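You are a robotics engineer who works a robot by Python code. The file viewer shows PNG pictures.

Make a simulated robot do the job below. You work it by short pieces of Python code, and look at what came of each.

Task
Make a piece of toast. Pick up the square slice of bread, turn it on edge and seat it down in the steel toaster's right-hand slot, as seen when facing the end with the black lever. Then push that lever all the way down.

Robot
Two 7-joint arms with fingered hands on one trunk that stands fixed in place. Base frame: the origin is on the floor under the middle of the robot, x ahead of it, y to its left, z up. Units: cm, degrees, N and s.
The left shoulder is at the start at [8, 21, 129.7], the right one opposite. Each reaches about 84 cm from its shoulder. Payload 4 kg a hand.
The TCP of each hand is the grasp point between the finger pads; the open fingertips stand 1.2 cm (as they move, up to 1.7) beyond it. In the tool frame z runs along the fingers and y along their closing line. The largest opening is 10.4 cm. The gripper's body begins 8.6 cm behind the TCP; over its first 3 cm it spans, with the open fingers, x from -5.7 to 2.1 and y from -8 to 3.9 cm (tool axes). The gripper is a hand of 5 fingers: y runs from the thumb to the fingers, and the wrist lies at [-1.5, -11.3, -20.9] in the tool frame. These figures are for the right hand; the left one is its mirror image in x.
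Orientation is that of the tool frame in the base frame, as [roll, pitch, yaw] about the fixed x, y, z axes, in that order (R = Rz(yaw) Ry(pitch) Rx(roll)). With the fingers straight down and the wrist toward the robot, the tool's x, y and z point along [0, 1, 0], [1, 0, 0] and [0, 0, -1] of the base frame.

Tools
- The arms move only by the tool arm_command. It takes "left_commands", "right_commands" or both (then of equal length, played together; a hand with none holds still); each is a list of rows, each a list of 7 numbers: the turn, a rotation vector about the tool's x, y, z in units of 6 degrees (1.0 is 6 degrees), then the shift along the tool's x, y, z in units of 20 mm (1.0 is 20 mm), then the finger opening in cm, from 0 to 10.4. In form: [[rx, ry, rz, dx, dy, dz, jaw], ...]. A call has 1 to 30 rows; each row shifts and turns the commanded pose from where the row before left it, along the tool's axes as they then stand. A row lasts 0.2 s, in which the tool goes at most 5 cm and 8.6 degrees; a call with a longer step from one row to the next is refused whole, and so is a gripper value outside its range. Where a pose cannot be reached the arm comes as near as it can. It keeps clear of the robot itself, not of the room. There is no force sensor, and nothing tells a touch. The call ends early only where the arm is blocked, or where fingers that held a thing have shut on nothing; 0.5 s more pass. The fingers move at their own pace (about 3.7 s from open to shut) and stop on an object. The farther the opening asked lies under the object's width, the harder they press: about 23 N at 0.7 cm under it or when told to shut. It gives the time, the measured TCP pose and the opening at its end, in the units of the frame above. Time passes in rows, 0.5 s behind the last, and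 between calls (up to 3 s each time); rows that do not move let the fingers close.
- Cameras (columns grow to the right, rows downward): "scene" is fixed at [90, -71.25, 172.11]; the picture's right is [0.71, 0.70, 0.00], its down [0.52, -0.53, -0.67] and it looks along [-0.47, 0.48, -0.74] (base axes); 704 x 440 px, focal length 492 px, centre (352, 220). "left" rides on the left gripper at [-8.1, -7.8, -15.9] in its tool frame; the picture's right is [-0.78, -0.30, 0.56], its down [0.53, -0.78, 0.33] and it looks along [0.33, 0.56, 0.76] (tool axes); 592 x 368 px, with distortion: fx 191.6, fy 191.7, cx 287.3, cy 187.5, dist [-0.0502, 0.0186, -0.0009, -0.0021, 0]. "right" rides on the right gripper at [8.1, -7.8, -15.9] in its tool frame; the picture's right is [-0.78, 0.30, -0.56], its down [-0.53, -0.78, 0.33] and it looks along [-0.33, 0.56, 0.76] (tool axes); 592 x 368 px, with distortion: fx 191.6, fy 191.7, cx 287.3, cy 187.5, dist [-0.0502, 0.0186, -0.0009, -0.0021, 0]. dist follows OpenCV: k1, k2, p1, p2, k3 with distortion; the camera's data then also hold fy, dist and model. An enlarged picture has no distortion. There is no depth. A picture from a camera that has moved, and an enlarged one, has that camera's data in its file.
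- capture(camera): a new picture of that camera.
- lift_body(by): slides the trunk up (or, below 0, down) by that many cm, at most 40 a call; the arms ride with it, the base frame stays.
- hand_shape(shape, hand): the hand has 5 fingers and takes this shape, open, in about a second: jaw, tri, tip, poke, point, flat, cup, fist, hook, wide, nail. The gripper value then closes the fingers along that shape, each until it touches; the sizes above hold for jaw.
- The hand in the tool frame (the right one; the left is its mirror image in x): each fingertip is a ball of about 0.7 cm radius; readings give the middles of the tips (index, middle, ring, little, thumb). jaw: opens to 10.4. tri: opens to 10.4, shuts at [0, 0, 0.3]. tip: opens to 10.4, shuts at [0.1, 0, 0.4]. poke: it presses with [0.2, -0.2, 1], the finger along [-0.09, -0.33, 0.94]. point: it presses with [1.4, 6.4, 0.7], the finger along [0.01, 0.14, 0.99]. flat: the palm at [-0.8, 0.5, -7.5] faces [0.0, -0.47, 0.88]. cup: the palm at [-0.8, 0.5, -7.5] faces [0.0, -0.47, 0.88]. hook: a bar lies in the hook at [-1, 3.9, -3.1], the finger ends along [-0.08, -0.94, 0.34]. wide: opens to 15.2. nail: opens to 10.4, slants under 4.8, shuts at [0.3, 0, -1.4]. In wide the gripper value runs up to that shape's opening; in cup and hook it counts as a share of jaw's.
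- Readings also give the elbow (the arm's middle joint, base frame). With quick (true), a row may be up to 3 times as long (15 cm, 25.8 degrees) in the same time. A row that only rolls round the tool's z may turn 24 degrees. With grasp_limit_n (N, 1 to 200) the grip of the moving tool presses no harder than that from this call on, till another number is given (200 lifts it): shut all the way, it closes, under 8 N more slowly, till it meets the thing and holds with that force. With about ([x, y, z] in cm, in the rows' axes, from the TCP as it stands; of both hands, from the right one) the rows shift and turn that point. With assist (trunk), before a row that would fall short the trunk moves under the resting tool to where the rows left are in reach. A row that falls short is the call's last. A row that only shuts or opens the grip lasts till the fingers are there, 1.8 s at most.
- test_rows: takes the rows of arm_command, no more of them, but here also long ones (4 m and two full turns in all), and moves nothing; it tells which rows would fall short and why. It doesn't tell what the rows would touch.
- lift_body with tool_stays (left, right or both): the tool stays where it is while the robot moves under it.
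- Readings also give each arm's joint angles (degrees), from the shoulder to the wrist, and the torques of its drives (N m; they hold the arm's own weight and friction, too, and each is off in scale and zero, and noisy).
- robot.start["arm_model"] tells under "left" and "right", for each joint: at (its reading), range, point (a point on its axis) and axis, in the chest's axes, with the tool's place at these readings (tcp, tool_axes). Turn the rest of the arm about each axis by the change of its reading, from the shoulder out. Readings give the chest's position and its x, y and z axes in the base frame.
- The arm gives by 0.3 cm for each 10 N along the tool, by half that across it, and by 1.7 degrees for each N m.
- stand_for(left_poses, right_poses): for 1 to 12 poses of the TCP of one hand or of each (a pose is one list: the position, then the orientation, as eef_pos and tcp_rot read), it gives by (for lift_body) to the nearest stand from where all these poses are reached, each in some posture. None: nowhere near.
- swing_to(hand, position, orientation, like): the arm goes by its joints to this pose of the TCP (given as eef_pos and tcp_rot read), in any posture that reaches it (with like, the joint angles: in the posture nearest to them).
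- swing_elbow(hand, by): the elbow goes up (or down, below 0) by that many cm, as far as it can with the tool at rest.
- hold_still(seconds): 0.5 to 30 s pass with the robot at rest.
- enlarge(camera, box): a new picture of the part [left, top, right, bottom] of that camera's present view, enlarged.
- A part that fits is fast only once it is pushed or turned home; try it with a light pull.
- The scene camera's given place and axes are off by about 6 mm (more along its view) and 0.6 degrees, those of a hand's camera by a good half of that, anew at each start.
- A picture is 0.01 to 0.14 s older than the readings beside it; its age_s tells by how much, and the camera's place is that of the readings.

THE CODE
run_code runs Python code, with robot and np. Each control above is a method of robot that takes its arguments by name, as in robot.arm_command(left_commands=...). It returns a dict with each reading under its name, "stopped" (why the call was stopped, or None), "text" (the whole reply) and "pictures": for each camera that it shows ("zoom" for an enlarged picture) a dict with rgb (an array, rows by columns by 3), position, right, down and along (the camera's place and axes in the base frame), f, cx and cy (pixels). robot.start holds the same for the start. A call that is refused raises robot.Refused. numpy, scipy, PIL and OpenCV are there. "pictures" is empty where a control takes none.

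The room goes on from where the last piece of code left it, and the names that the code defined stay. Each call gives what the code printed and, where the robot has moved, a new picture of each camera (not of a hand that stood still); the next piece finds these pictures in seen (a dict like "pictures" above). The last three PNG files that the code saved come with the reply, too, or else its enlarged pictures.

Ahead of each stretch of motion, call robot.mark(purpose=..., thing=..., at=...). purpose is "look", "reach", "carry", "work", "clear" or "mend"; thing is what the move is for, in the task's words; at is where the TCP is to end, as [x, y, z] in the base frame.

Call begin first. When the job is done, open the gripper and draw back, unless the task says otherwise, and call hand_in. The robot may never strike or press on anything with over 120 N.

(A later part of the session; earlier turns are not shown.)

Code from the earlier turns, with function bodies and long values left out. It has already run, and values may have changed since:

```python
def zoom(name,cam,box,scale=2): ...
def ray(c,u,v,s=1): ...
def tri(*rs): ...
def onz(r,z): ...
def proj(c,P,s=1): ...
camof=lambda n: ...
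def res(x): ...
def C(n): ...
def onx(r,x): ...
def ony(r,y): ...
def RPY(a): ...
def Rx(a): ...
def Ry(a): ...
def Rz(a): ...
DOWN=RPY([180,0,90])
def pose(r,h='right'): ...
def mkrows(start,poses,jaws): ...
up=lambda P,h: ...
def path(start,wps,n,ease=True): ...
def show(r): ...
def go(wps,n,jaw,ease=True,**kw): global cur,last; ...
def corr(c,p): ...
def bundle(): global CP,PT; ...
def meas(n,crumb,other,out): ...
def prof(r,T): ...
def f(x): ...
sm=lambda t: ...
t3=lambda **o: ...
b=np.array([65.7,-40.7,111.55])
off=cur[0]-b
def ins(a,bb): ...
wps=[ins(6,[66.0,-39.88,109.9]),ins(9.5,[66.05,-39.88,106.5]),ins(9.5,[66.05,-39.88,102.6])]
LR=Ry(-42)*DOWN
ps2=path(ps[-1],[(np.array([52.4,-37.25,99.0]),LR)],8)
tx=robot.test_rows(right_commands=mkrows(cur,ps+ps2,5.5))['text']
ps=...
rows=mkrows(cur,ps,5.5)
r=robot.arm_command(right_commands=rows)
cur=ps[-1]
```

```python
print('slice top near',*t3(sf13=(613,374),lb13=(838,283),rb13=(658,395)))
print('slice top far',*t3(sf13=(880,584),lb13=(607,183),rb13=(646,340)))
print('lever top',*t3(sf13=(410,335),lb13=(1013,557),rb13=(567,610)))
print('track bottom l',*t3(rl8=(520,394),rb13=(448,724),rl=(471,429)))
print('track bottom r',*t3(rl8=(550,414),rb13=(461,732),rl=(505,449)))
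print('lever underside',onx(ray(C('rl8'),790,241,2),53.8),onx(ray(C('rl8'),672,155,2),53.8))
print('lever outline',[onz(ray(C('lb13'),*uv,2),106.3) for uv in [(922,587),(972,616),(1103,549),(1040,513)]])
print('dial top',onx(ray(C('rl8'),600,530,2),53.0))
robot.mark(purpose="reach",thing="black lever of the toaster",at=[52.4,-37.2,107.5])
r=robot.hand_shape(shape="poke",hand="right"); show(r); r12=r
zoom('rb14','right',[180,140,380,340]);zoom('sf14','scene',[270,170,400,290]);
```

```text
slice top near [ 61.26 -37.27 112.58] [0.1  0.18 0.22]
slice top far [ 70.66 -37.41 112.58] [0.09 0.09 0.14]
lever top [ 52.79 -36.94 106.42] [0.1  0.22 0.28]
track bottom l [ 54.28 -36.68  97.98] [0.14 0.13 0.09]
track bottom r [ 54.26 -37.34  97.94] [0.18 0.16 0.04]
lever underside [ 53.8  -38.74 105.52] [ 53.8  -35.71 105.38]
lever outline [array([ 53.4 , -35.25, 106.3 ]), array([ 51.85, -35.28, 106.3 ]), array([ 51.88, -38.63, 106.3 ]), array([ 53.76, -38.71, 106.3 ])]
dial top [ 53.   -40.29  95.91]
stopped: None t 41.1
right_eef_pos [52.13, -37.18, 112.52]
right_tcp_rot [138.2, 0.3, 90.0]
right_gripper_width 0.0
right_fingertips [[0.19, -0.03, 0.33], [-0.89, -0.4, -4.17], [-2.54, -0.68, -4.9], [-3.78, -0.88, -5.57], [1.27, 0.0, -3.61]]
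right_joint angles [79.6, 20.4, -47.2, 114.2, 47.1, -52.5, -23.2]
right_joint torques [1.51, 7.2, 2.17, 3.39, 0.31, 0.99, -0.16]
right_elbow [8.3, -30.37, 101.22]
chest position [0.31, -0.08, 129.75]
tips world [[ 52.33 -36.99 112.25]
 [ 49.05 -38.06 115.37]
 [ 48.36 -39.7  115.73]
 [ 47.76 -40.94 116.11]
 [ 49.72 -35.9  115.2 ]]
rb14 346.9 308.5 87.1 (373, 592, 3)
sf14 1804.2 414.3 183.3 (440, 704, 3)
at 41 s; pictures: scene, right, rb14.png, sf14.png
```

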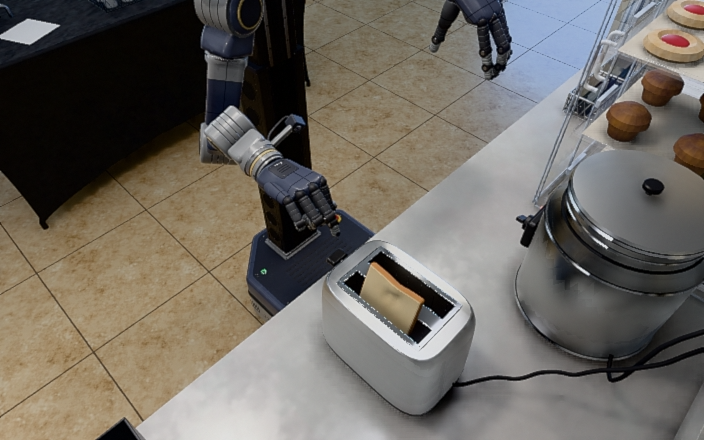

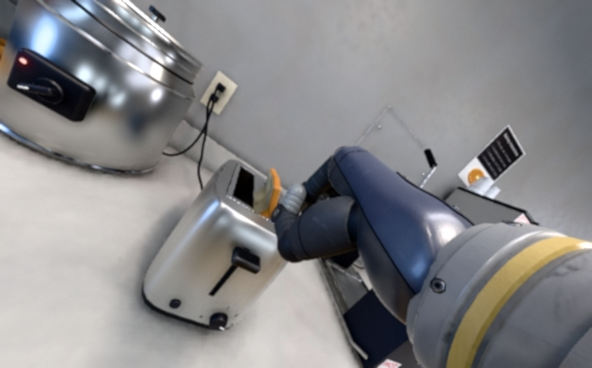

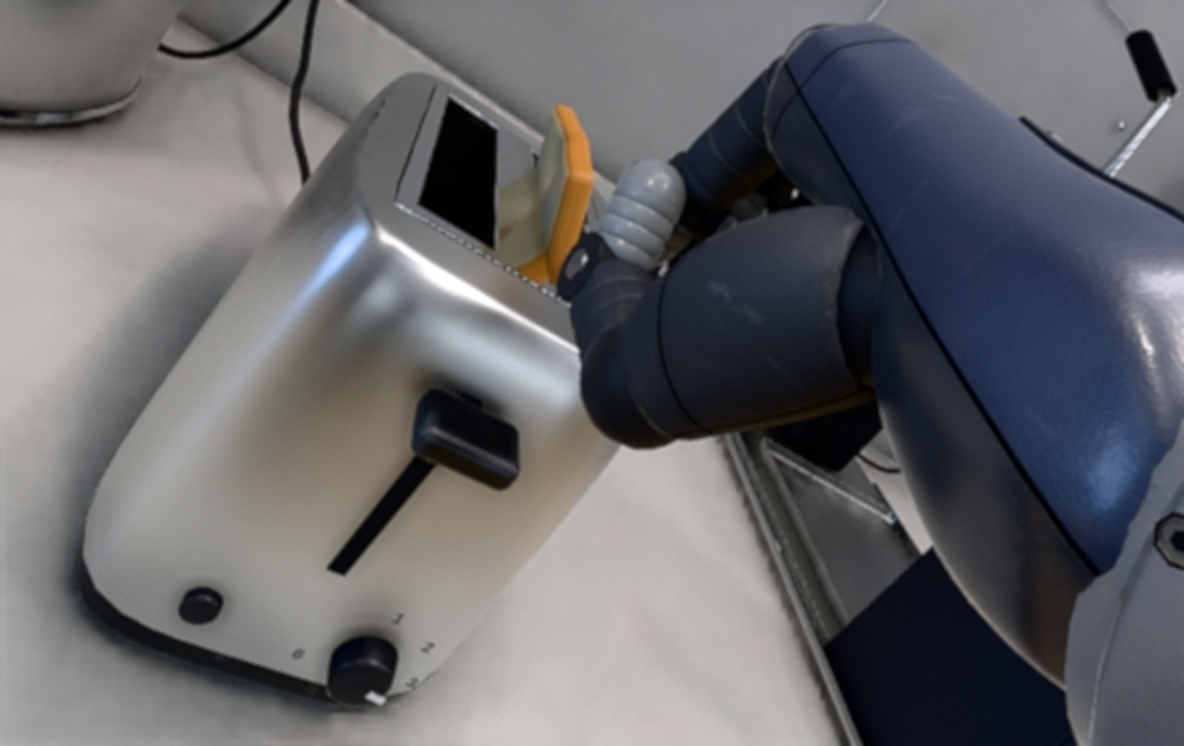

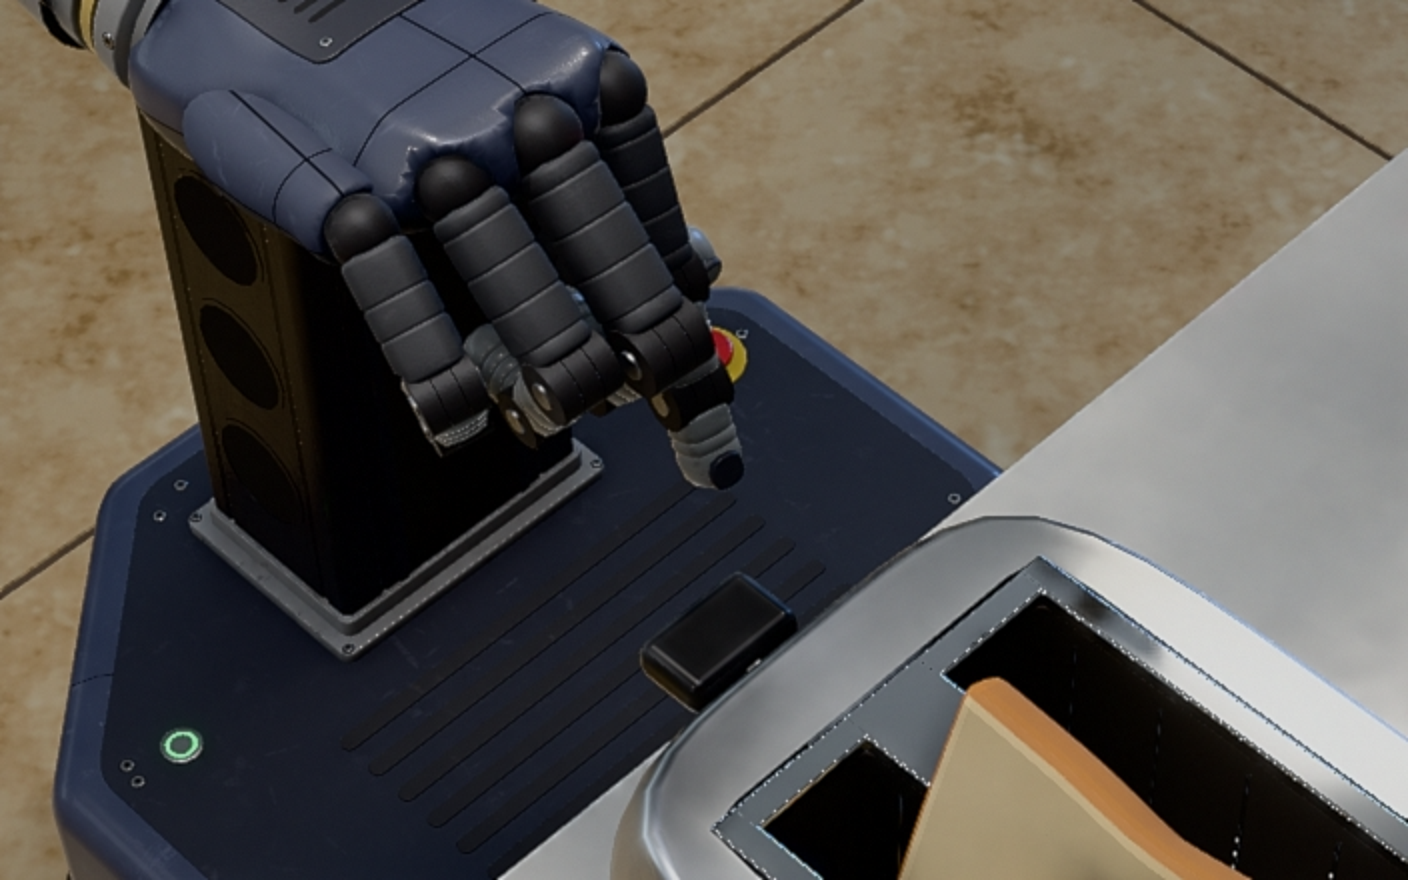

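```python
PR=Ry(-51)*DOWN; tip=np.array([0.19,-0.03,0.33])
def at_tip(x,y,z): return (np.array([x,y,z])-PR.apply(tip)+[0.27,-0.07,0],PR)
ps=path(cur,[at_tip(52.8,-36.97,107.8)],5,False)
ps+=[at_tip(52.8,-36.97,z) for z in (107.0,106.2,105.3,104.4,103.5,102.7,101.9,101.3,100.8,100.5)]
rows=mkrows(cur,ps,0.0)
tx=robot.test_rows(right_commands=rows)['text'];print(tx)
if tx.startswith('every row'):
    robot.mark(purpose="work",thing="black lever of the toaster",at=[52.55,-37.15,100.3])
    r=robot.arm_command(right_commands=rows,grasp_limit_n=200); cur=ps[-1]; last=r13=r; show(r); print(cur[0])
    zoom('rb15','right',[150,90,380,320]);zoom('sf15','scene',[290,195,480,355]);zoom('lb15','left',[470,80,592,200]);
```

```text
every row is in reach
right fingertips at the last pose, as now bent (base frame): [[52.8, -37.0, 100.5], [49.1, -38.1, 103.1], [48.3, -39.7, 103.3], [47.7, -41.0, 103.6], [49.8, -35.9, 103.0]]
stopped: None t 44.5
right_eef_pos [52.6, -37.17, 100.7]
right_tcp_rot [129.1, 0.1, 90.0]
right_gripper_width 0.0
right_fingertips [[0.16, 0.16, 0.25], [-0.85, -0.39, -4.68], [-2.5, -0.74, -5.55], [-3.75, -0.89, -6.12], [0.57, -0.32, -4.11]]
right_joint angles [85.8, -0.6, -45.4, 97.0, 79.1, -41.3, -77.9]
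right_joint torques [1.78, 4.47, 0.32, 4.41, 0.79, 0.14, -0.11]
right_elbow [6.6, -19.33, 99.72]
chest position [0.29, -0.04, 129.75]
tips world [[ 52.89 -37.01 100.67]
 [ 48.72 -38.02 103.35]
 [ 47.83 -39.66 103.63]
 [ 47.29 -40.91 103.88]
 [ 49.21 -36.6  103.04]]
[ 52.83 -37.23 100.73]
rb15 302.4 331.6 157.3 (373, 592, 3)
sf15 1353.1 261.2 68.8 (440, 704, 3)
lb15 573.9 -341.1 333.3 (373, 592, 3)
at 45 s; pictures: scene, right, rb15.png, sf15.png, lb15.png
```

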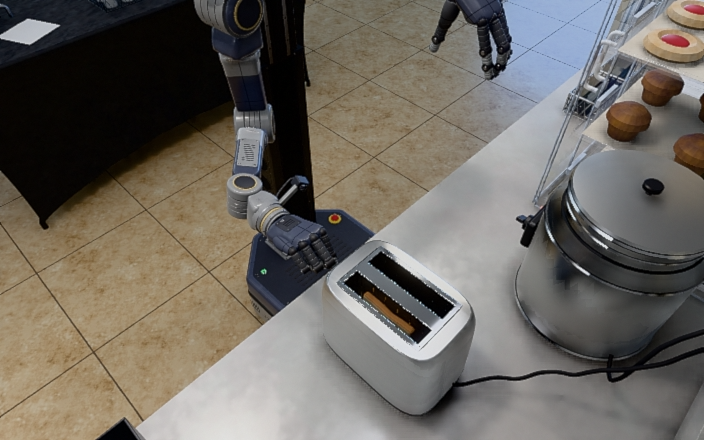

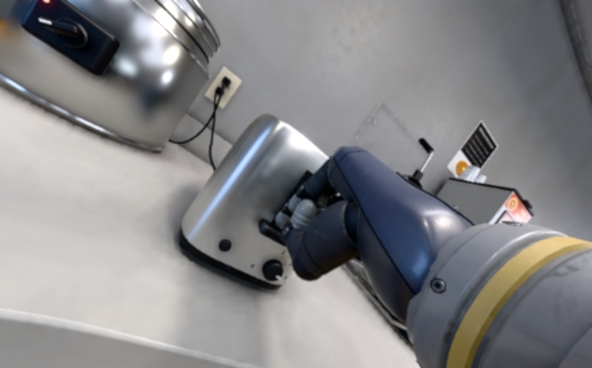

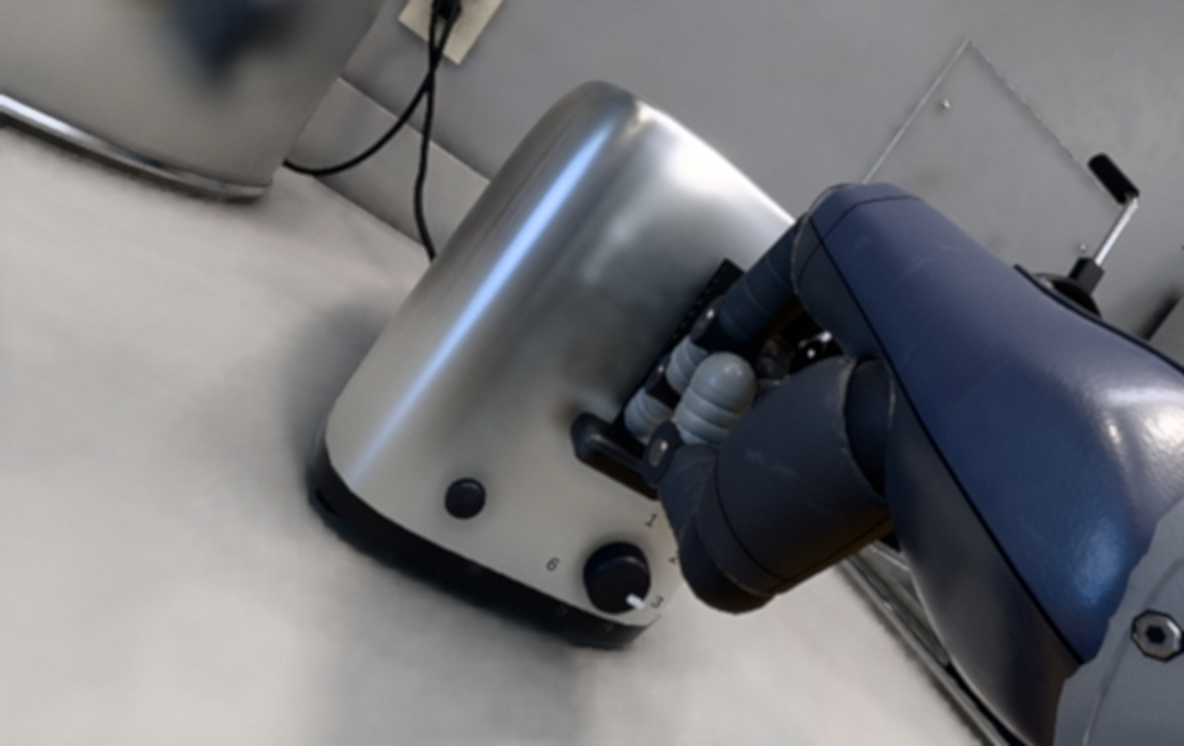

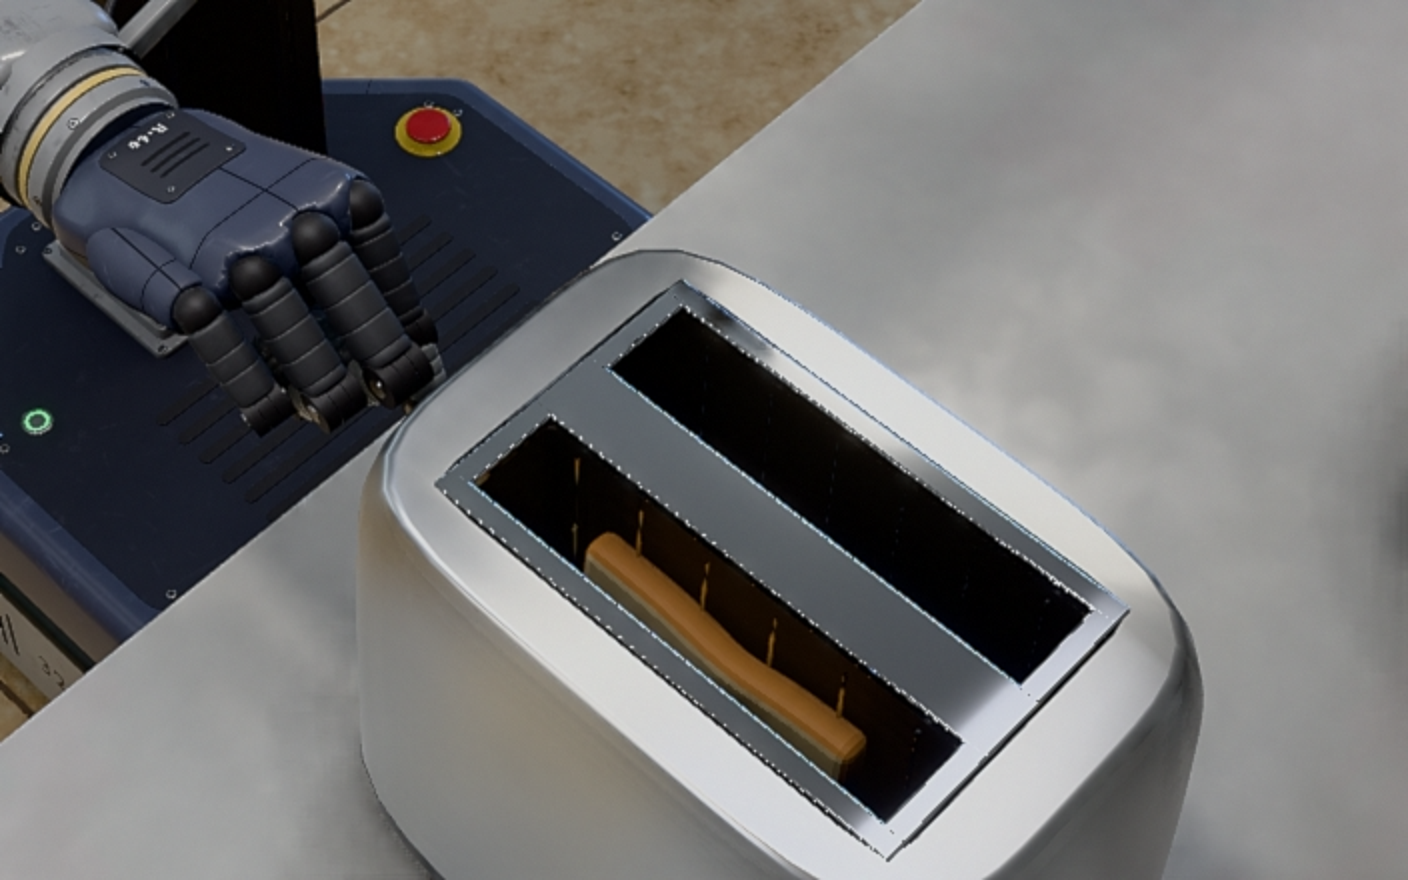

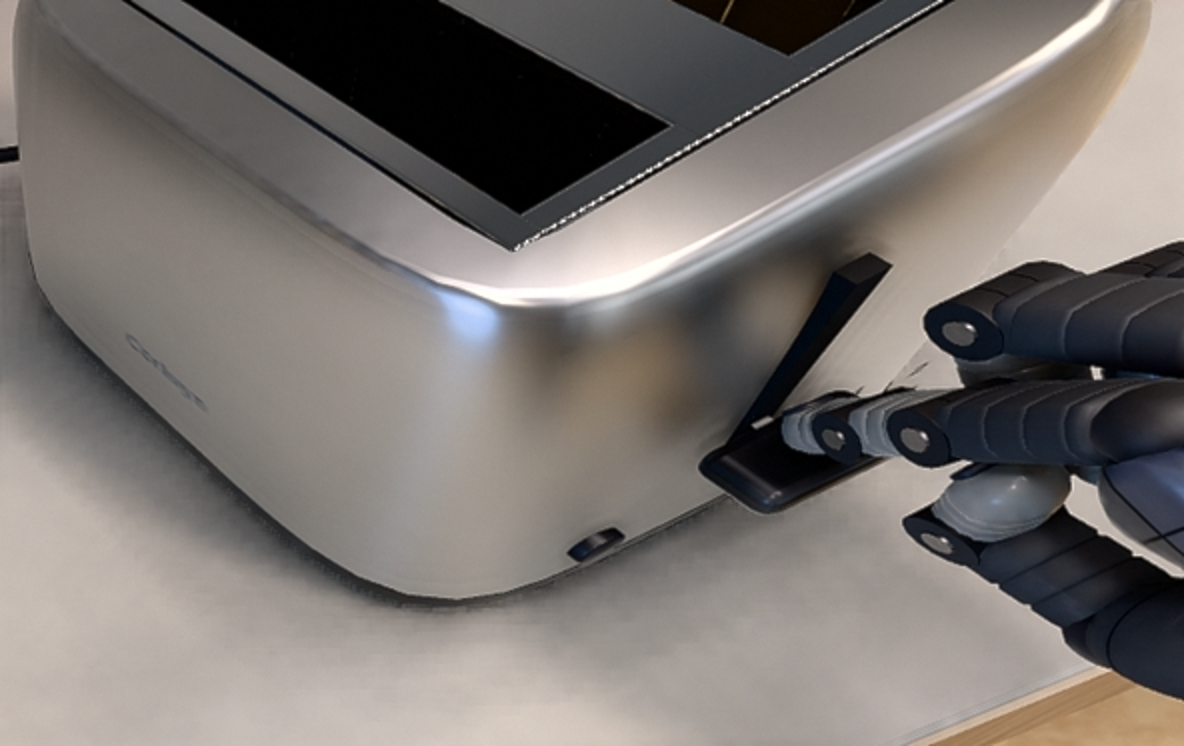

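```python
print('lever corner',onx(ray(C('lb15'),765,512,2),51.85),ony(ray(C('lb15'),765,512,2),-35.28))
zoom('ll15','left',[490,120,570,175])
r=go([at_tip(52.75,-36.97,99.7)],3,0.0,ease=False); r14=r
zoom('ll16','left',[490,120,570,175]);zoom('rb16','right',[150,90,380,320]);
```

```text
lever corner [ 51.85 -35.48  98.96] [ 51.77 -35.28  99.36]
ll15 1244.1 -1332.4 453.4 (373, 592, 3)
stopped: None t 45.6
right_eef_pos [52.42, -37.05, 100.06]
right_tcp_rot [128.9, 0.0, 90.1]
right_gripper_width 0.0
right_fingertips [[0.17, 0.24, 0.36], [-0.85, -0.39, -4.68], [-2.5, -0.74, -5.55], [-3.75, -0.89, -6.12], [0.57, -0.32, -4.11]]
right_joint angles [85.8, -1.1, -45.1, 95.9, 80.5, -41.4, -80.1]
right_joint torques [1.26, 4.13, 0.2, 2.86, 0.17, 0.09, -0.17]
right_elbow [6.53, -19.17, 99.8]
chest position [0.26, -0.17, 129.79]
tips world [[ 52.85 -36.88 100.02]
 [ 48.53 -37.91 102.7 ]
 [ 47.64 -39.56 102.97]
 [ 47.1  -40.81 103.21]
 [ 49.02 -36.49 102.39]]
err [-0.36  0.18  0.13] [ 0.  -0.1  0.1]
ll16 1244.1 -1332.4 453.4 (373, 592, 3)
rb16 302.4 331.6 157.3 (373, 592, 3)
at 46 s; pictures: scene, right, ll15.png, ll16.png, rb16.png
```

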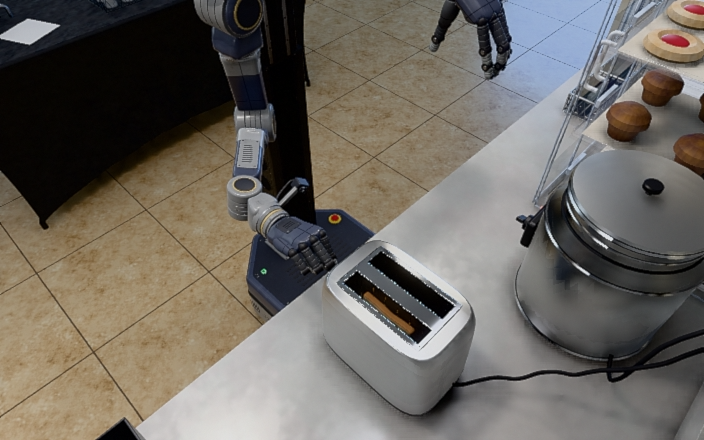

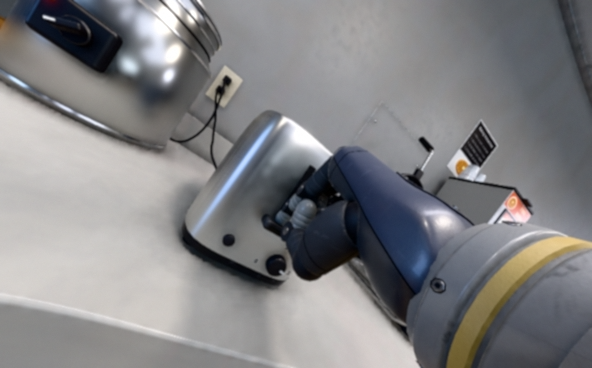

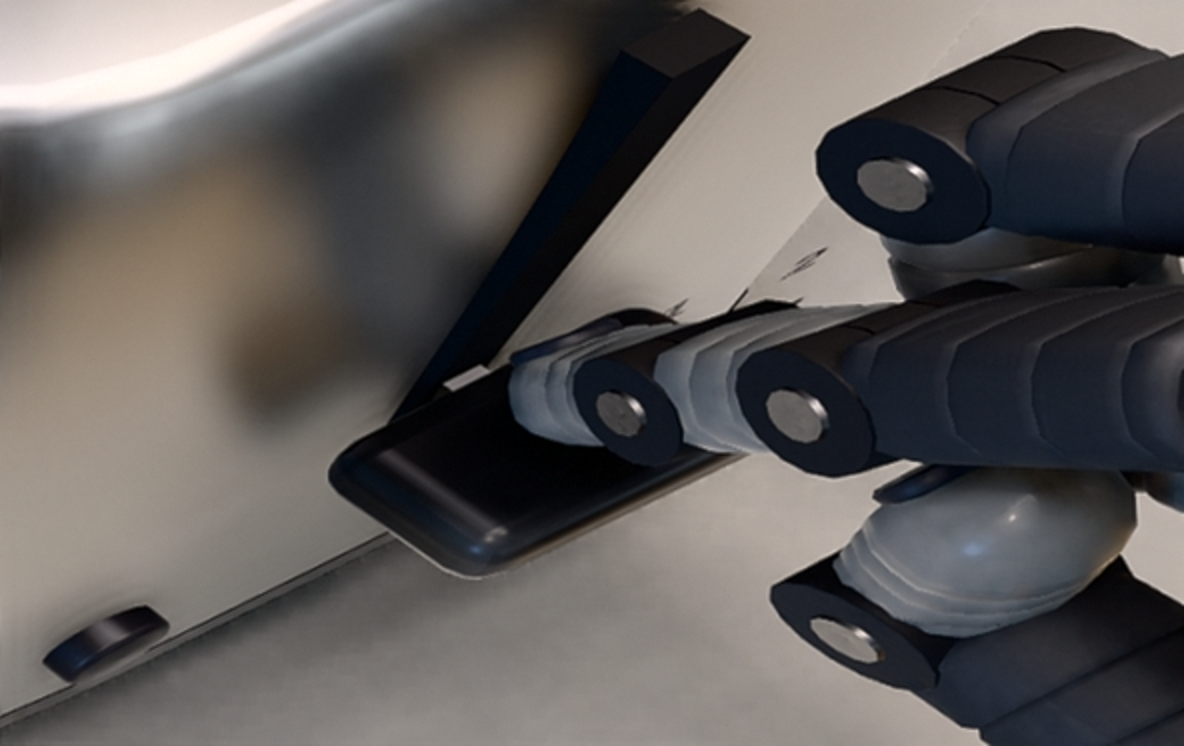

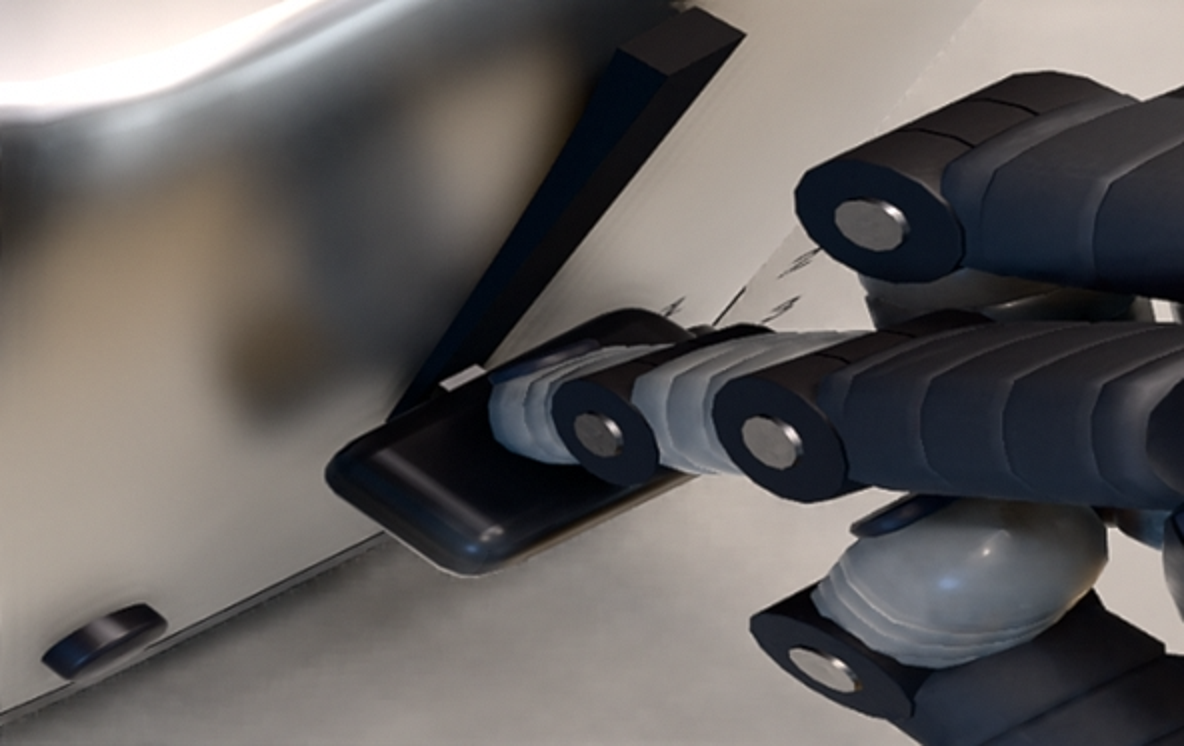

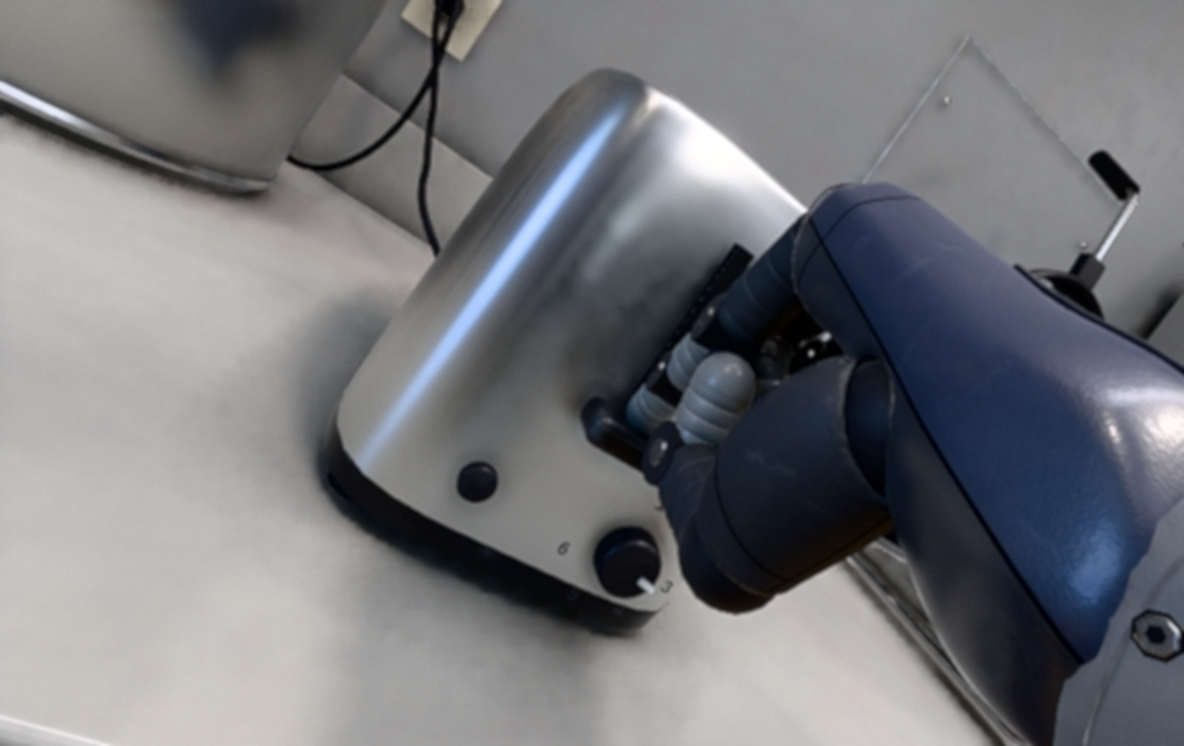

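```python
robot.mark(purpose="clear",thing="black lever of the toaster",at=[42.0,-40.0,108.0])
r=go([(cur[0]+[-1.5,0,2.2],PR),(np.array([42.3,-40.0,108.0]),PR)],9,0.0)
r=robot.hand_shape(shape="jaw",hand="right"); show(r)
zoom('ll17','left',[490,120,570,175]);zoom('rb17','right',[150,110,350,300]);zoom('sf17','scene',[290,195,480,355]);
```

```text
stopped: None t 47.8
right_eef_pos [42.05, -39.89, 107.94]
right_tcp_rot [129.1, 0.1, 90.1]
right_gripper_width 0.0
right_fingertips [[0.33, 0.01, 0.42], [-0.85, -0.39, -4.68], [-2.5, -0.74, -5.55], [-3.75, -0.89, -6.12], [0.57, -0.32, -4.11]]
right_joint angles [93.8, -5.7, -28.8, 115.4, 76.4, -68.4, -67.2]
right_joint torques [1.3, 4.05, 0.03, 3.6, 1.03, 0.39, -0.08]
right_elbow [7.05, -16.1, 99.67]
chest position [0.26, -0.19, 129.59]
tips world [[ 42.38 -39.56 107.68]
 [ 38.17 -40.74 110.59]
 [ 37.28 -42.39 110.87]
 [ 36.75 -43.64 111.12]
 [ 38.66 -39.32 110.28]]
err [-0.25  0.11 -0.06] [-0.1  0.1  0.1]
stopped: None t 48.7
right_eef_pos [42.09, -39.86, 107.91]
right_tcp_rot [129.1, 0.1, 90.1]
right_gripper_width 9.52
right_fingertips [[0.41, 5.26, 0.41], [-1.1, 5.68, 0.34], [-2.63, 5.0, 0.15], [-4.3, 4.89, -1.51], [0.0, -5.52, 0.25]]
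right_joint angles [93.8, -5.6, -28.9, 115.4, 76.3, -68.4, -67.2]
right_joint torques [1.75, 3.65, 0.14, 4.07, 1.19, 0.37, -0.17]
right_elbow [7.09, -16.19, 100.09]
chest position [0.27, -0.18, 129.59]
tips world [[ 45.72 -39.44 111.73]
 [ 45.94 -40.95 112.11]
 [ 45.36 -42.48 111.7 ]
 [ 44.01 -44.15 112.66]
 [ 38.8  -39.87 103.47]]
ll17 1244.1 -1332.4 453.4 (373, 592, 3)
rb17 366.8 369.2 151.3 (373, 592, 3)
sf17 1353.1 261.2 68.8 (440, 704, 3)
at 49 s; pictures: scene, right, ll17.png, rb17.png, sf17.png
```

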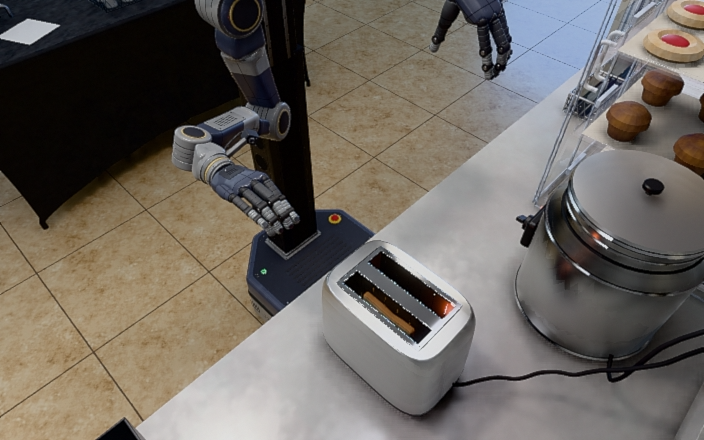

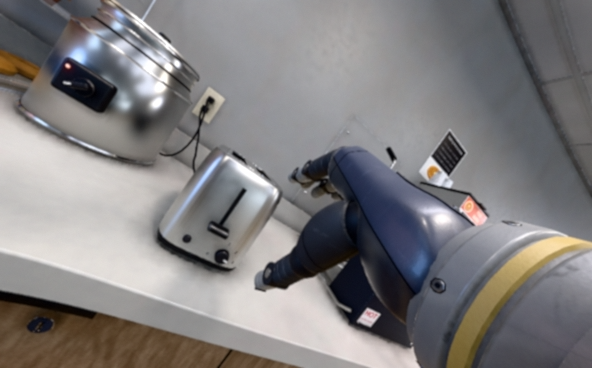

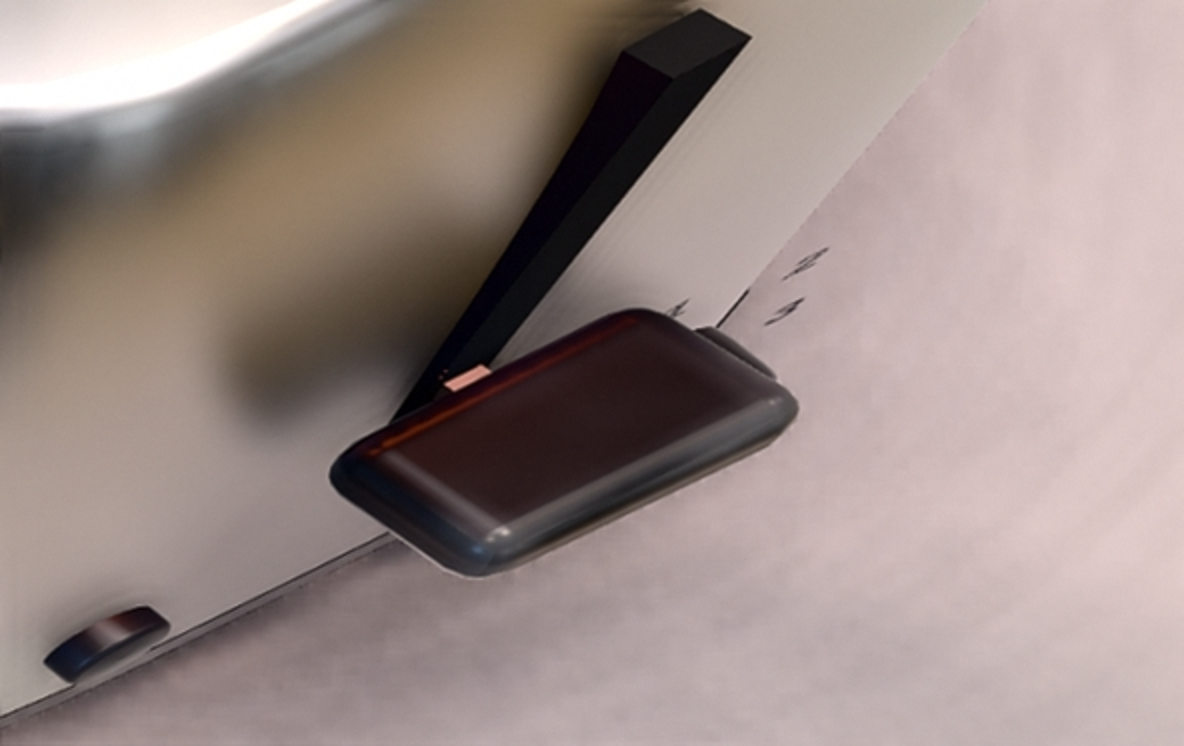

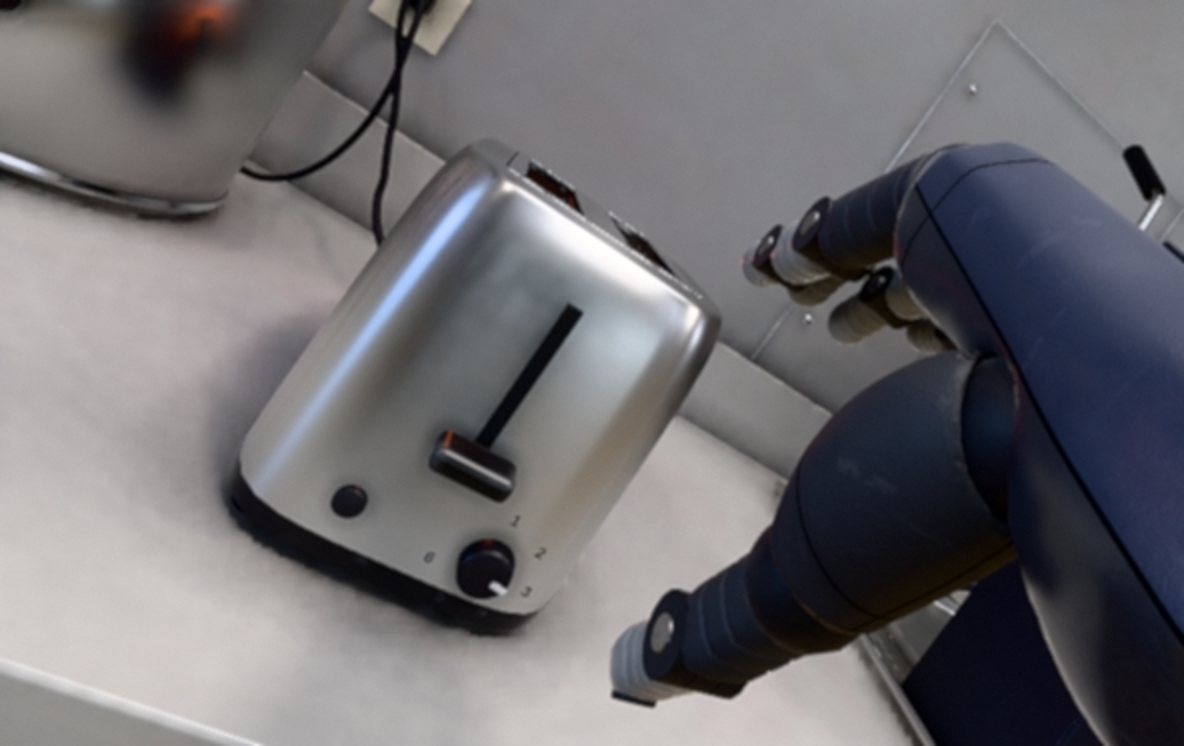

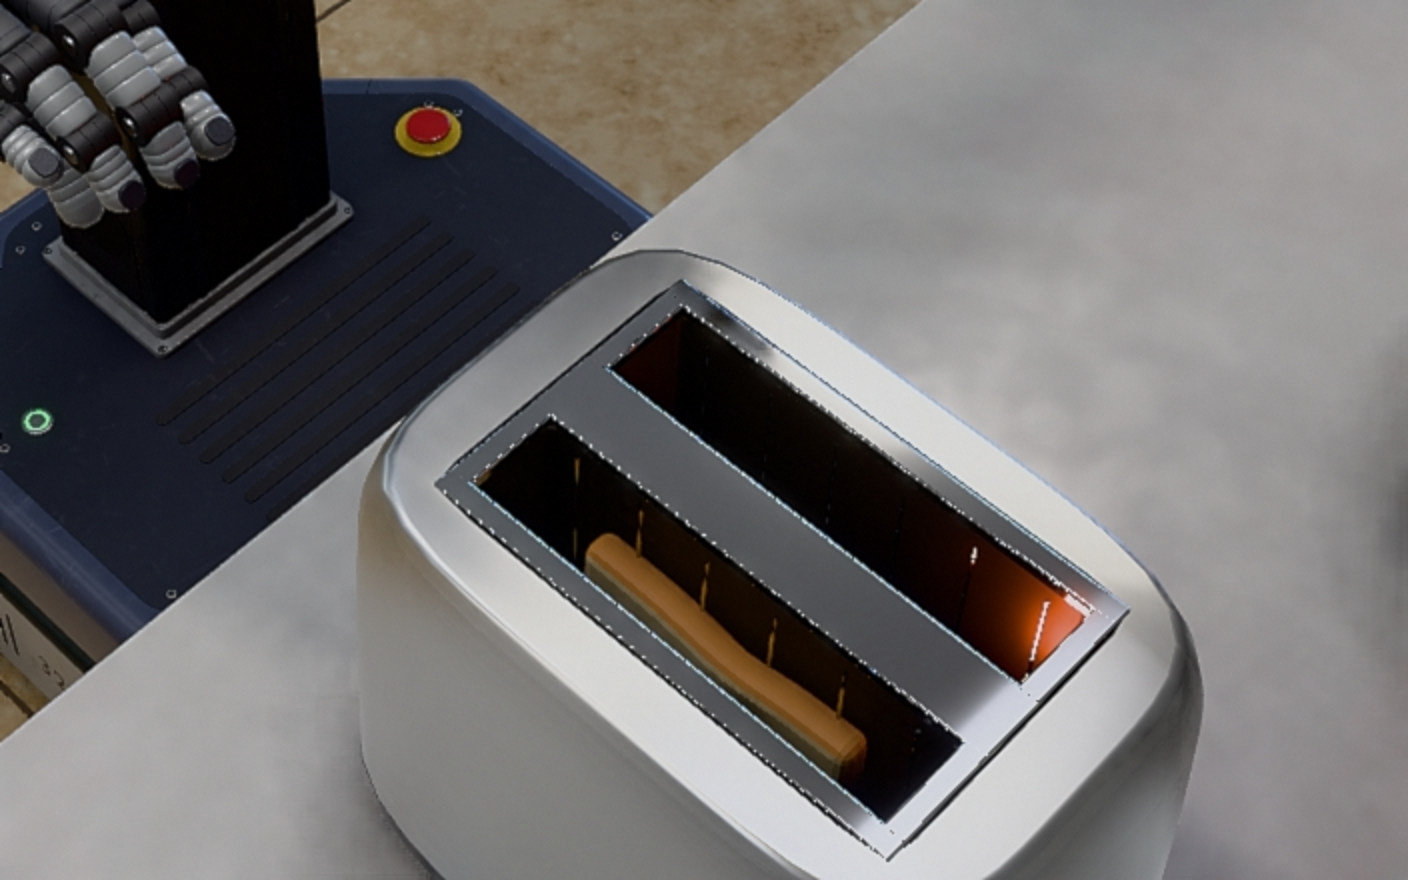

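Request:
hand_in()

```text
Handed in.
```

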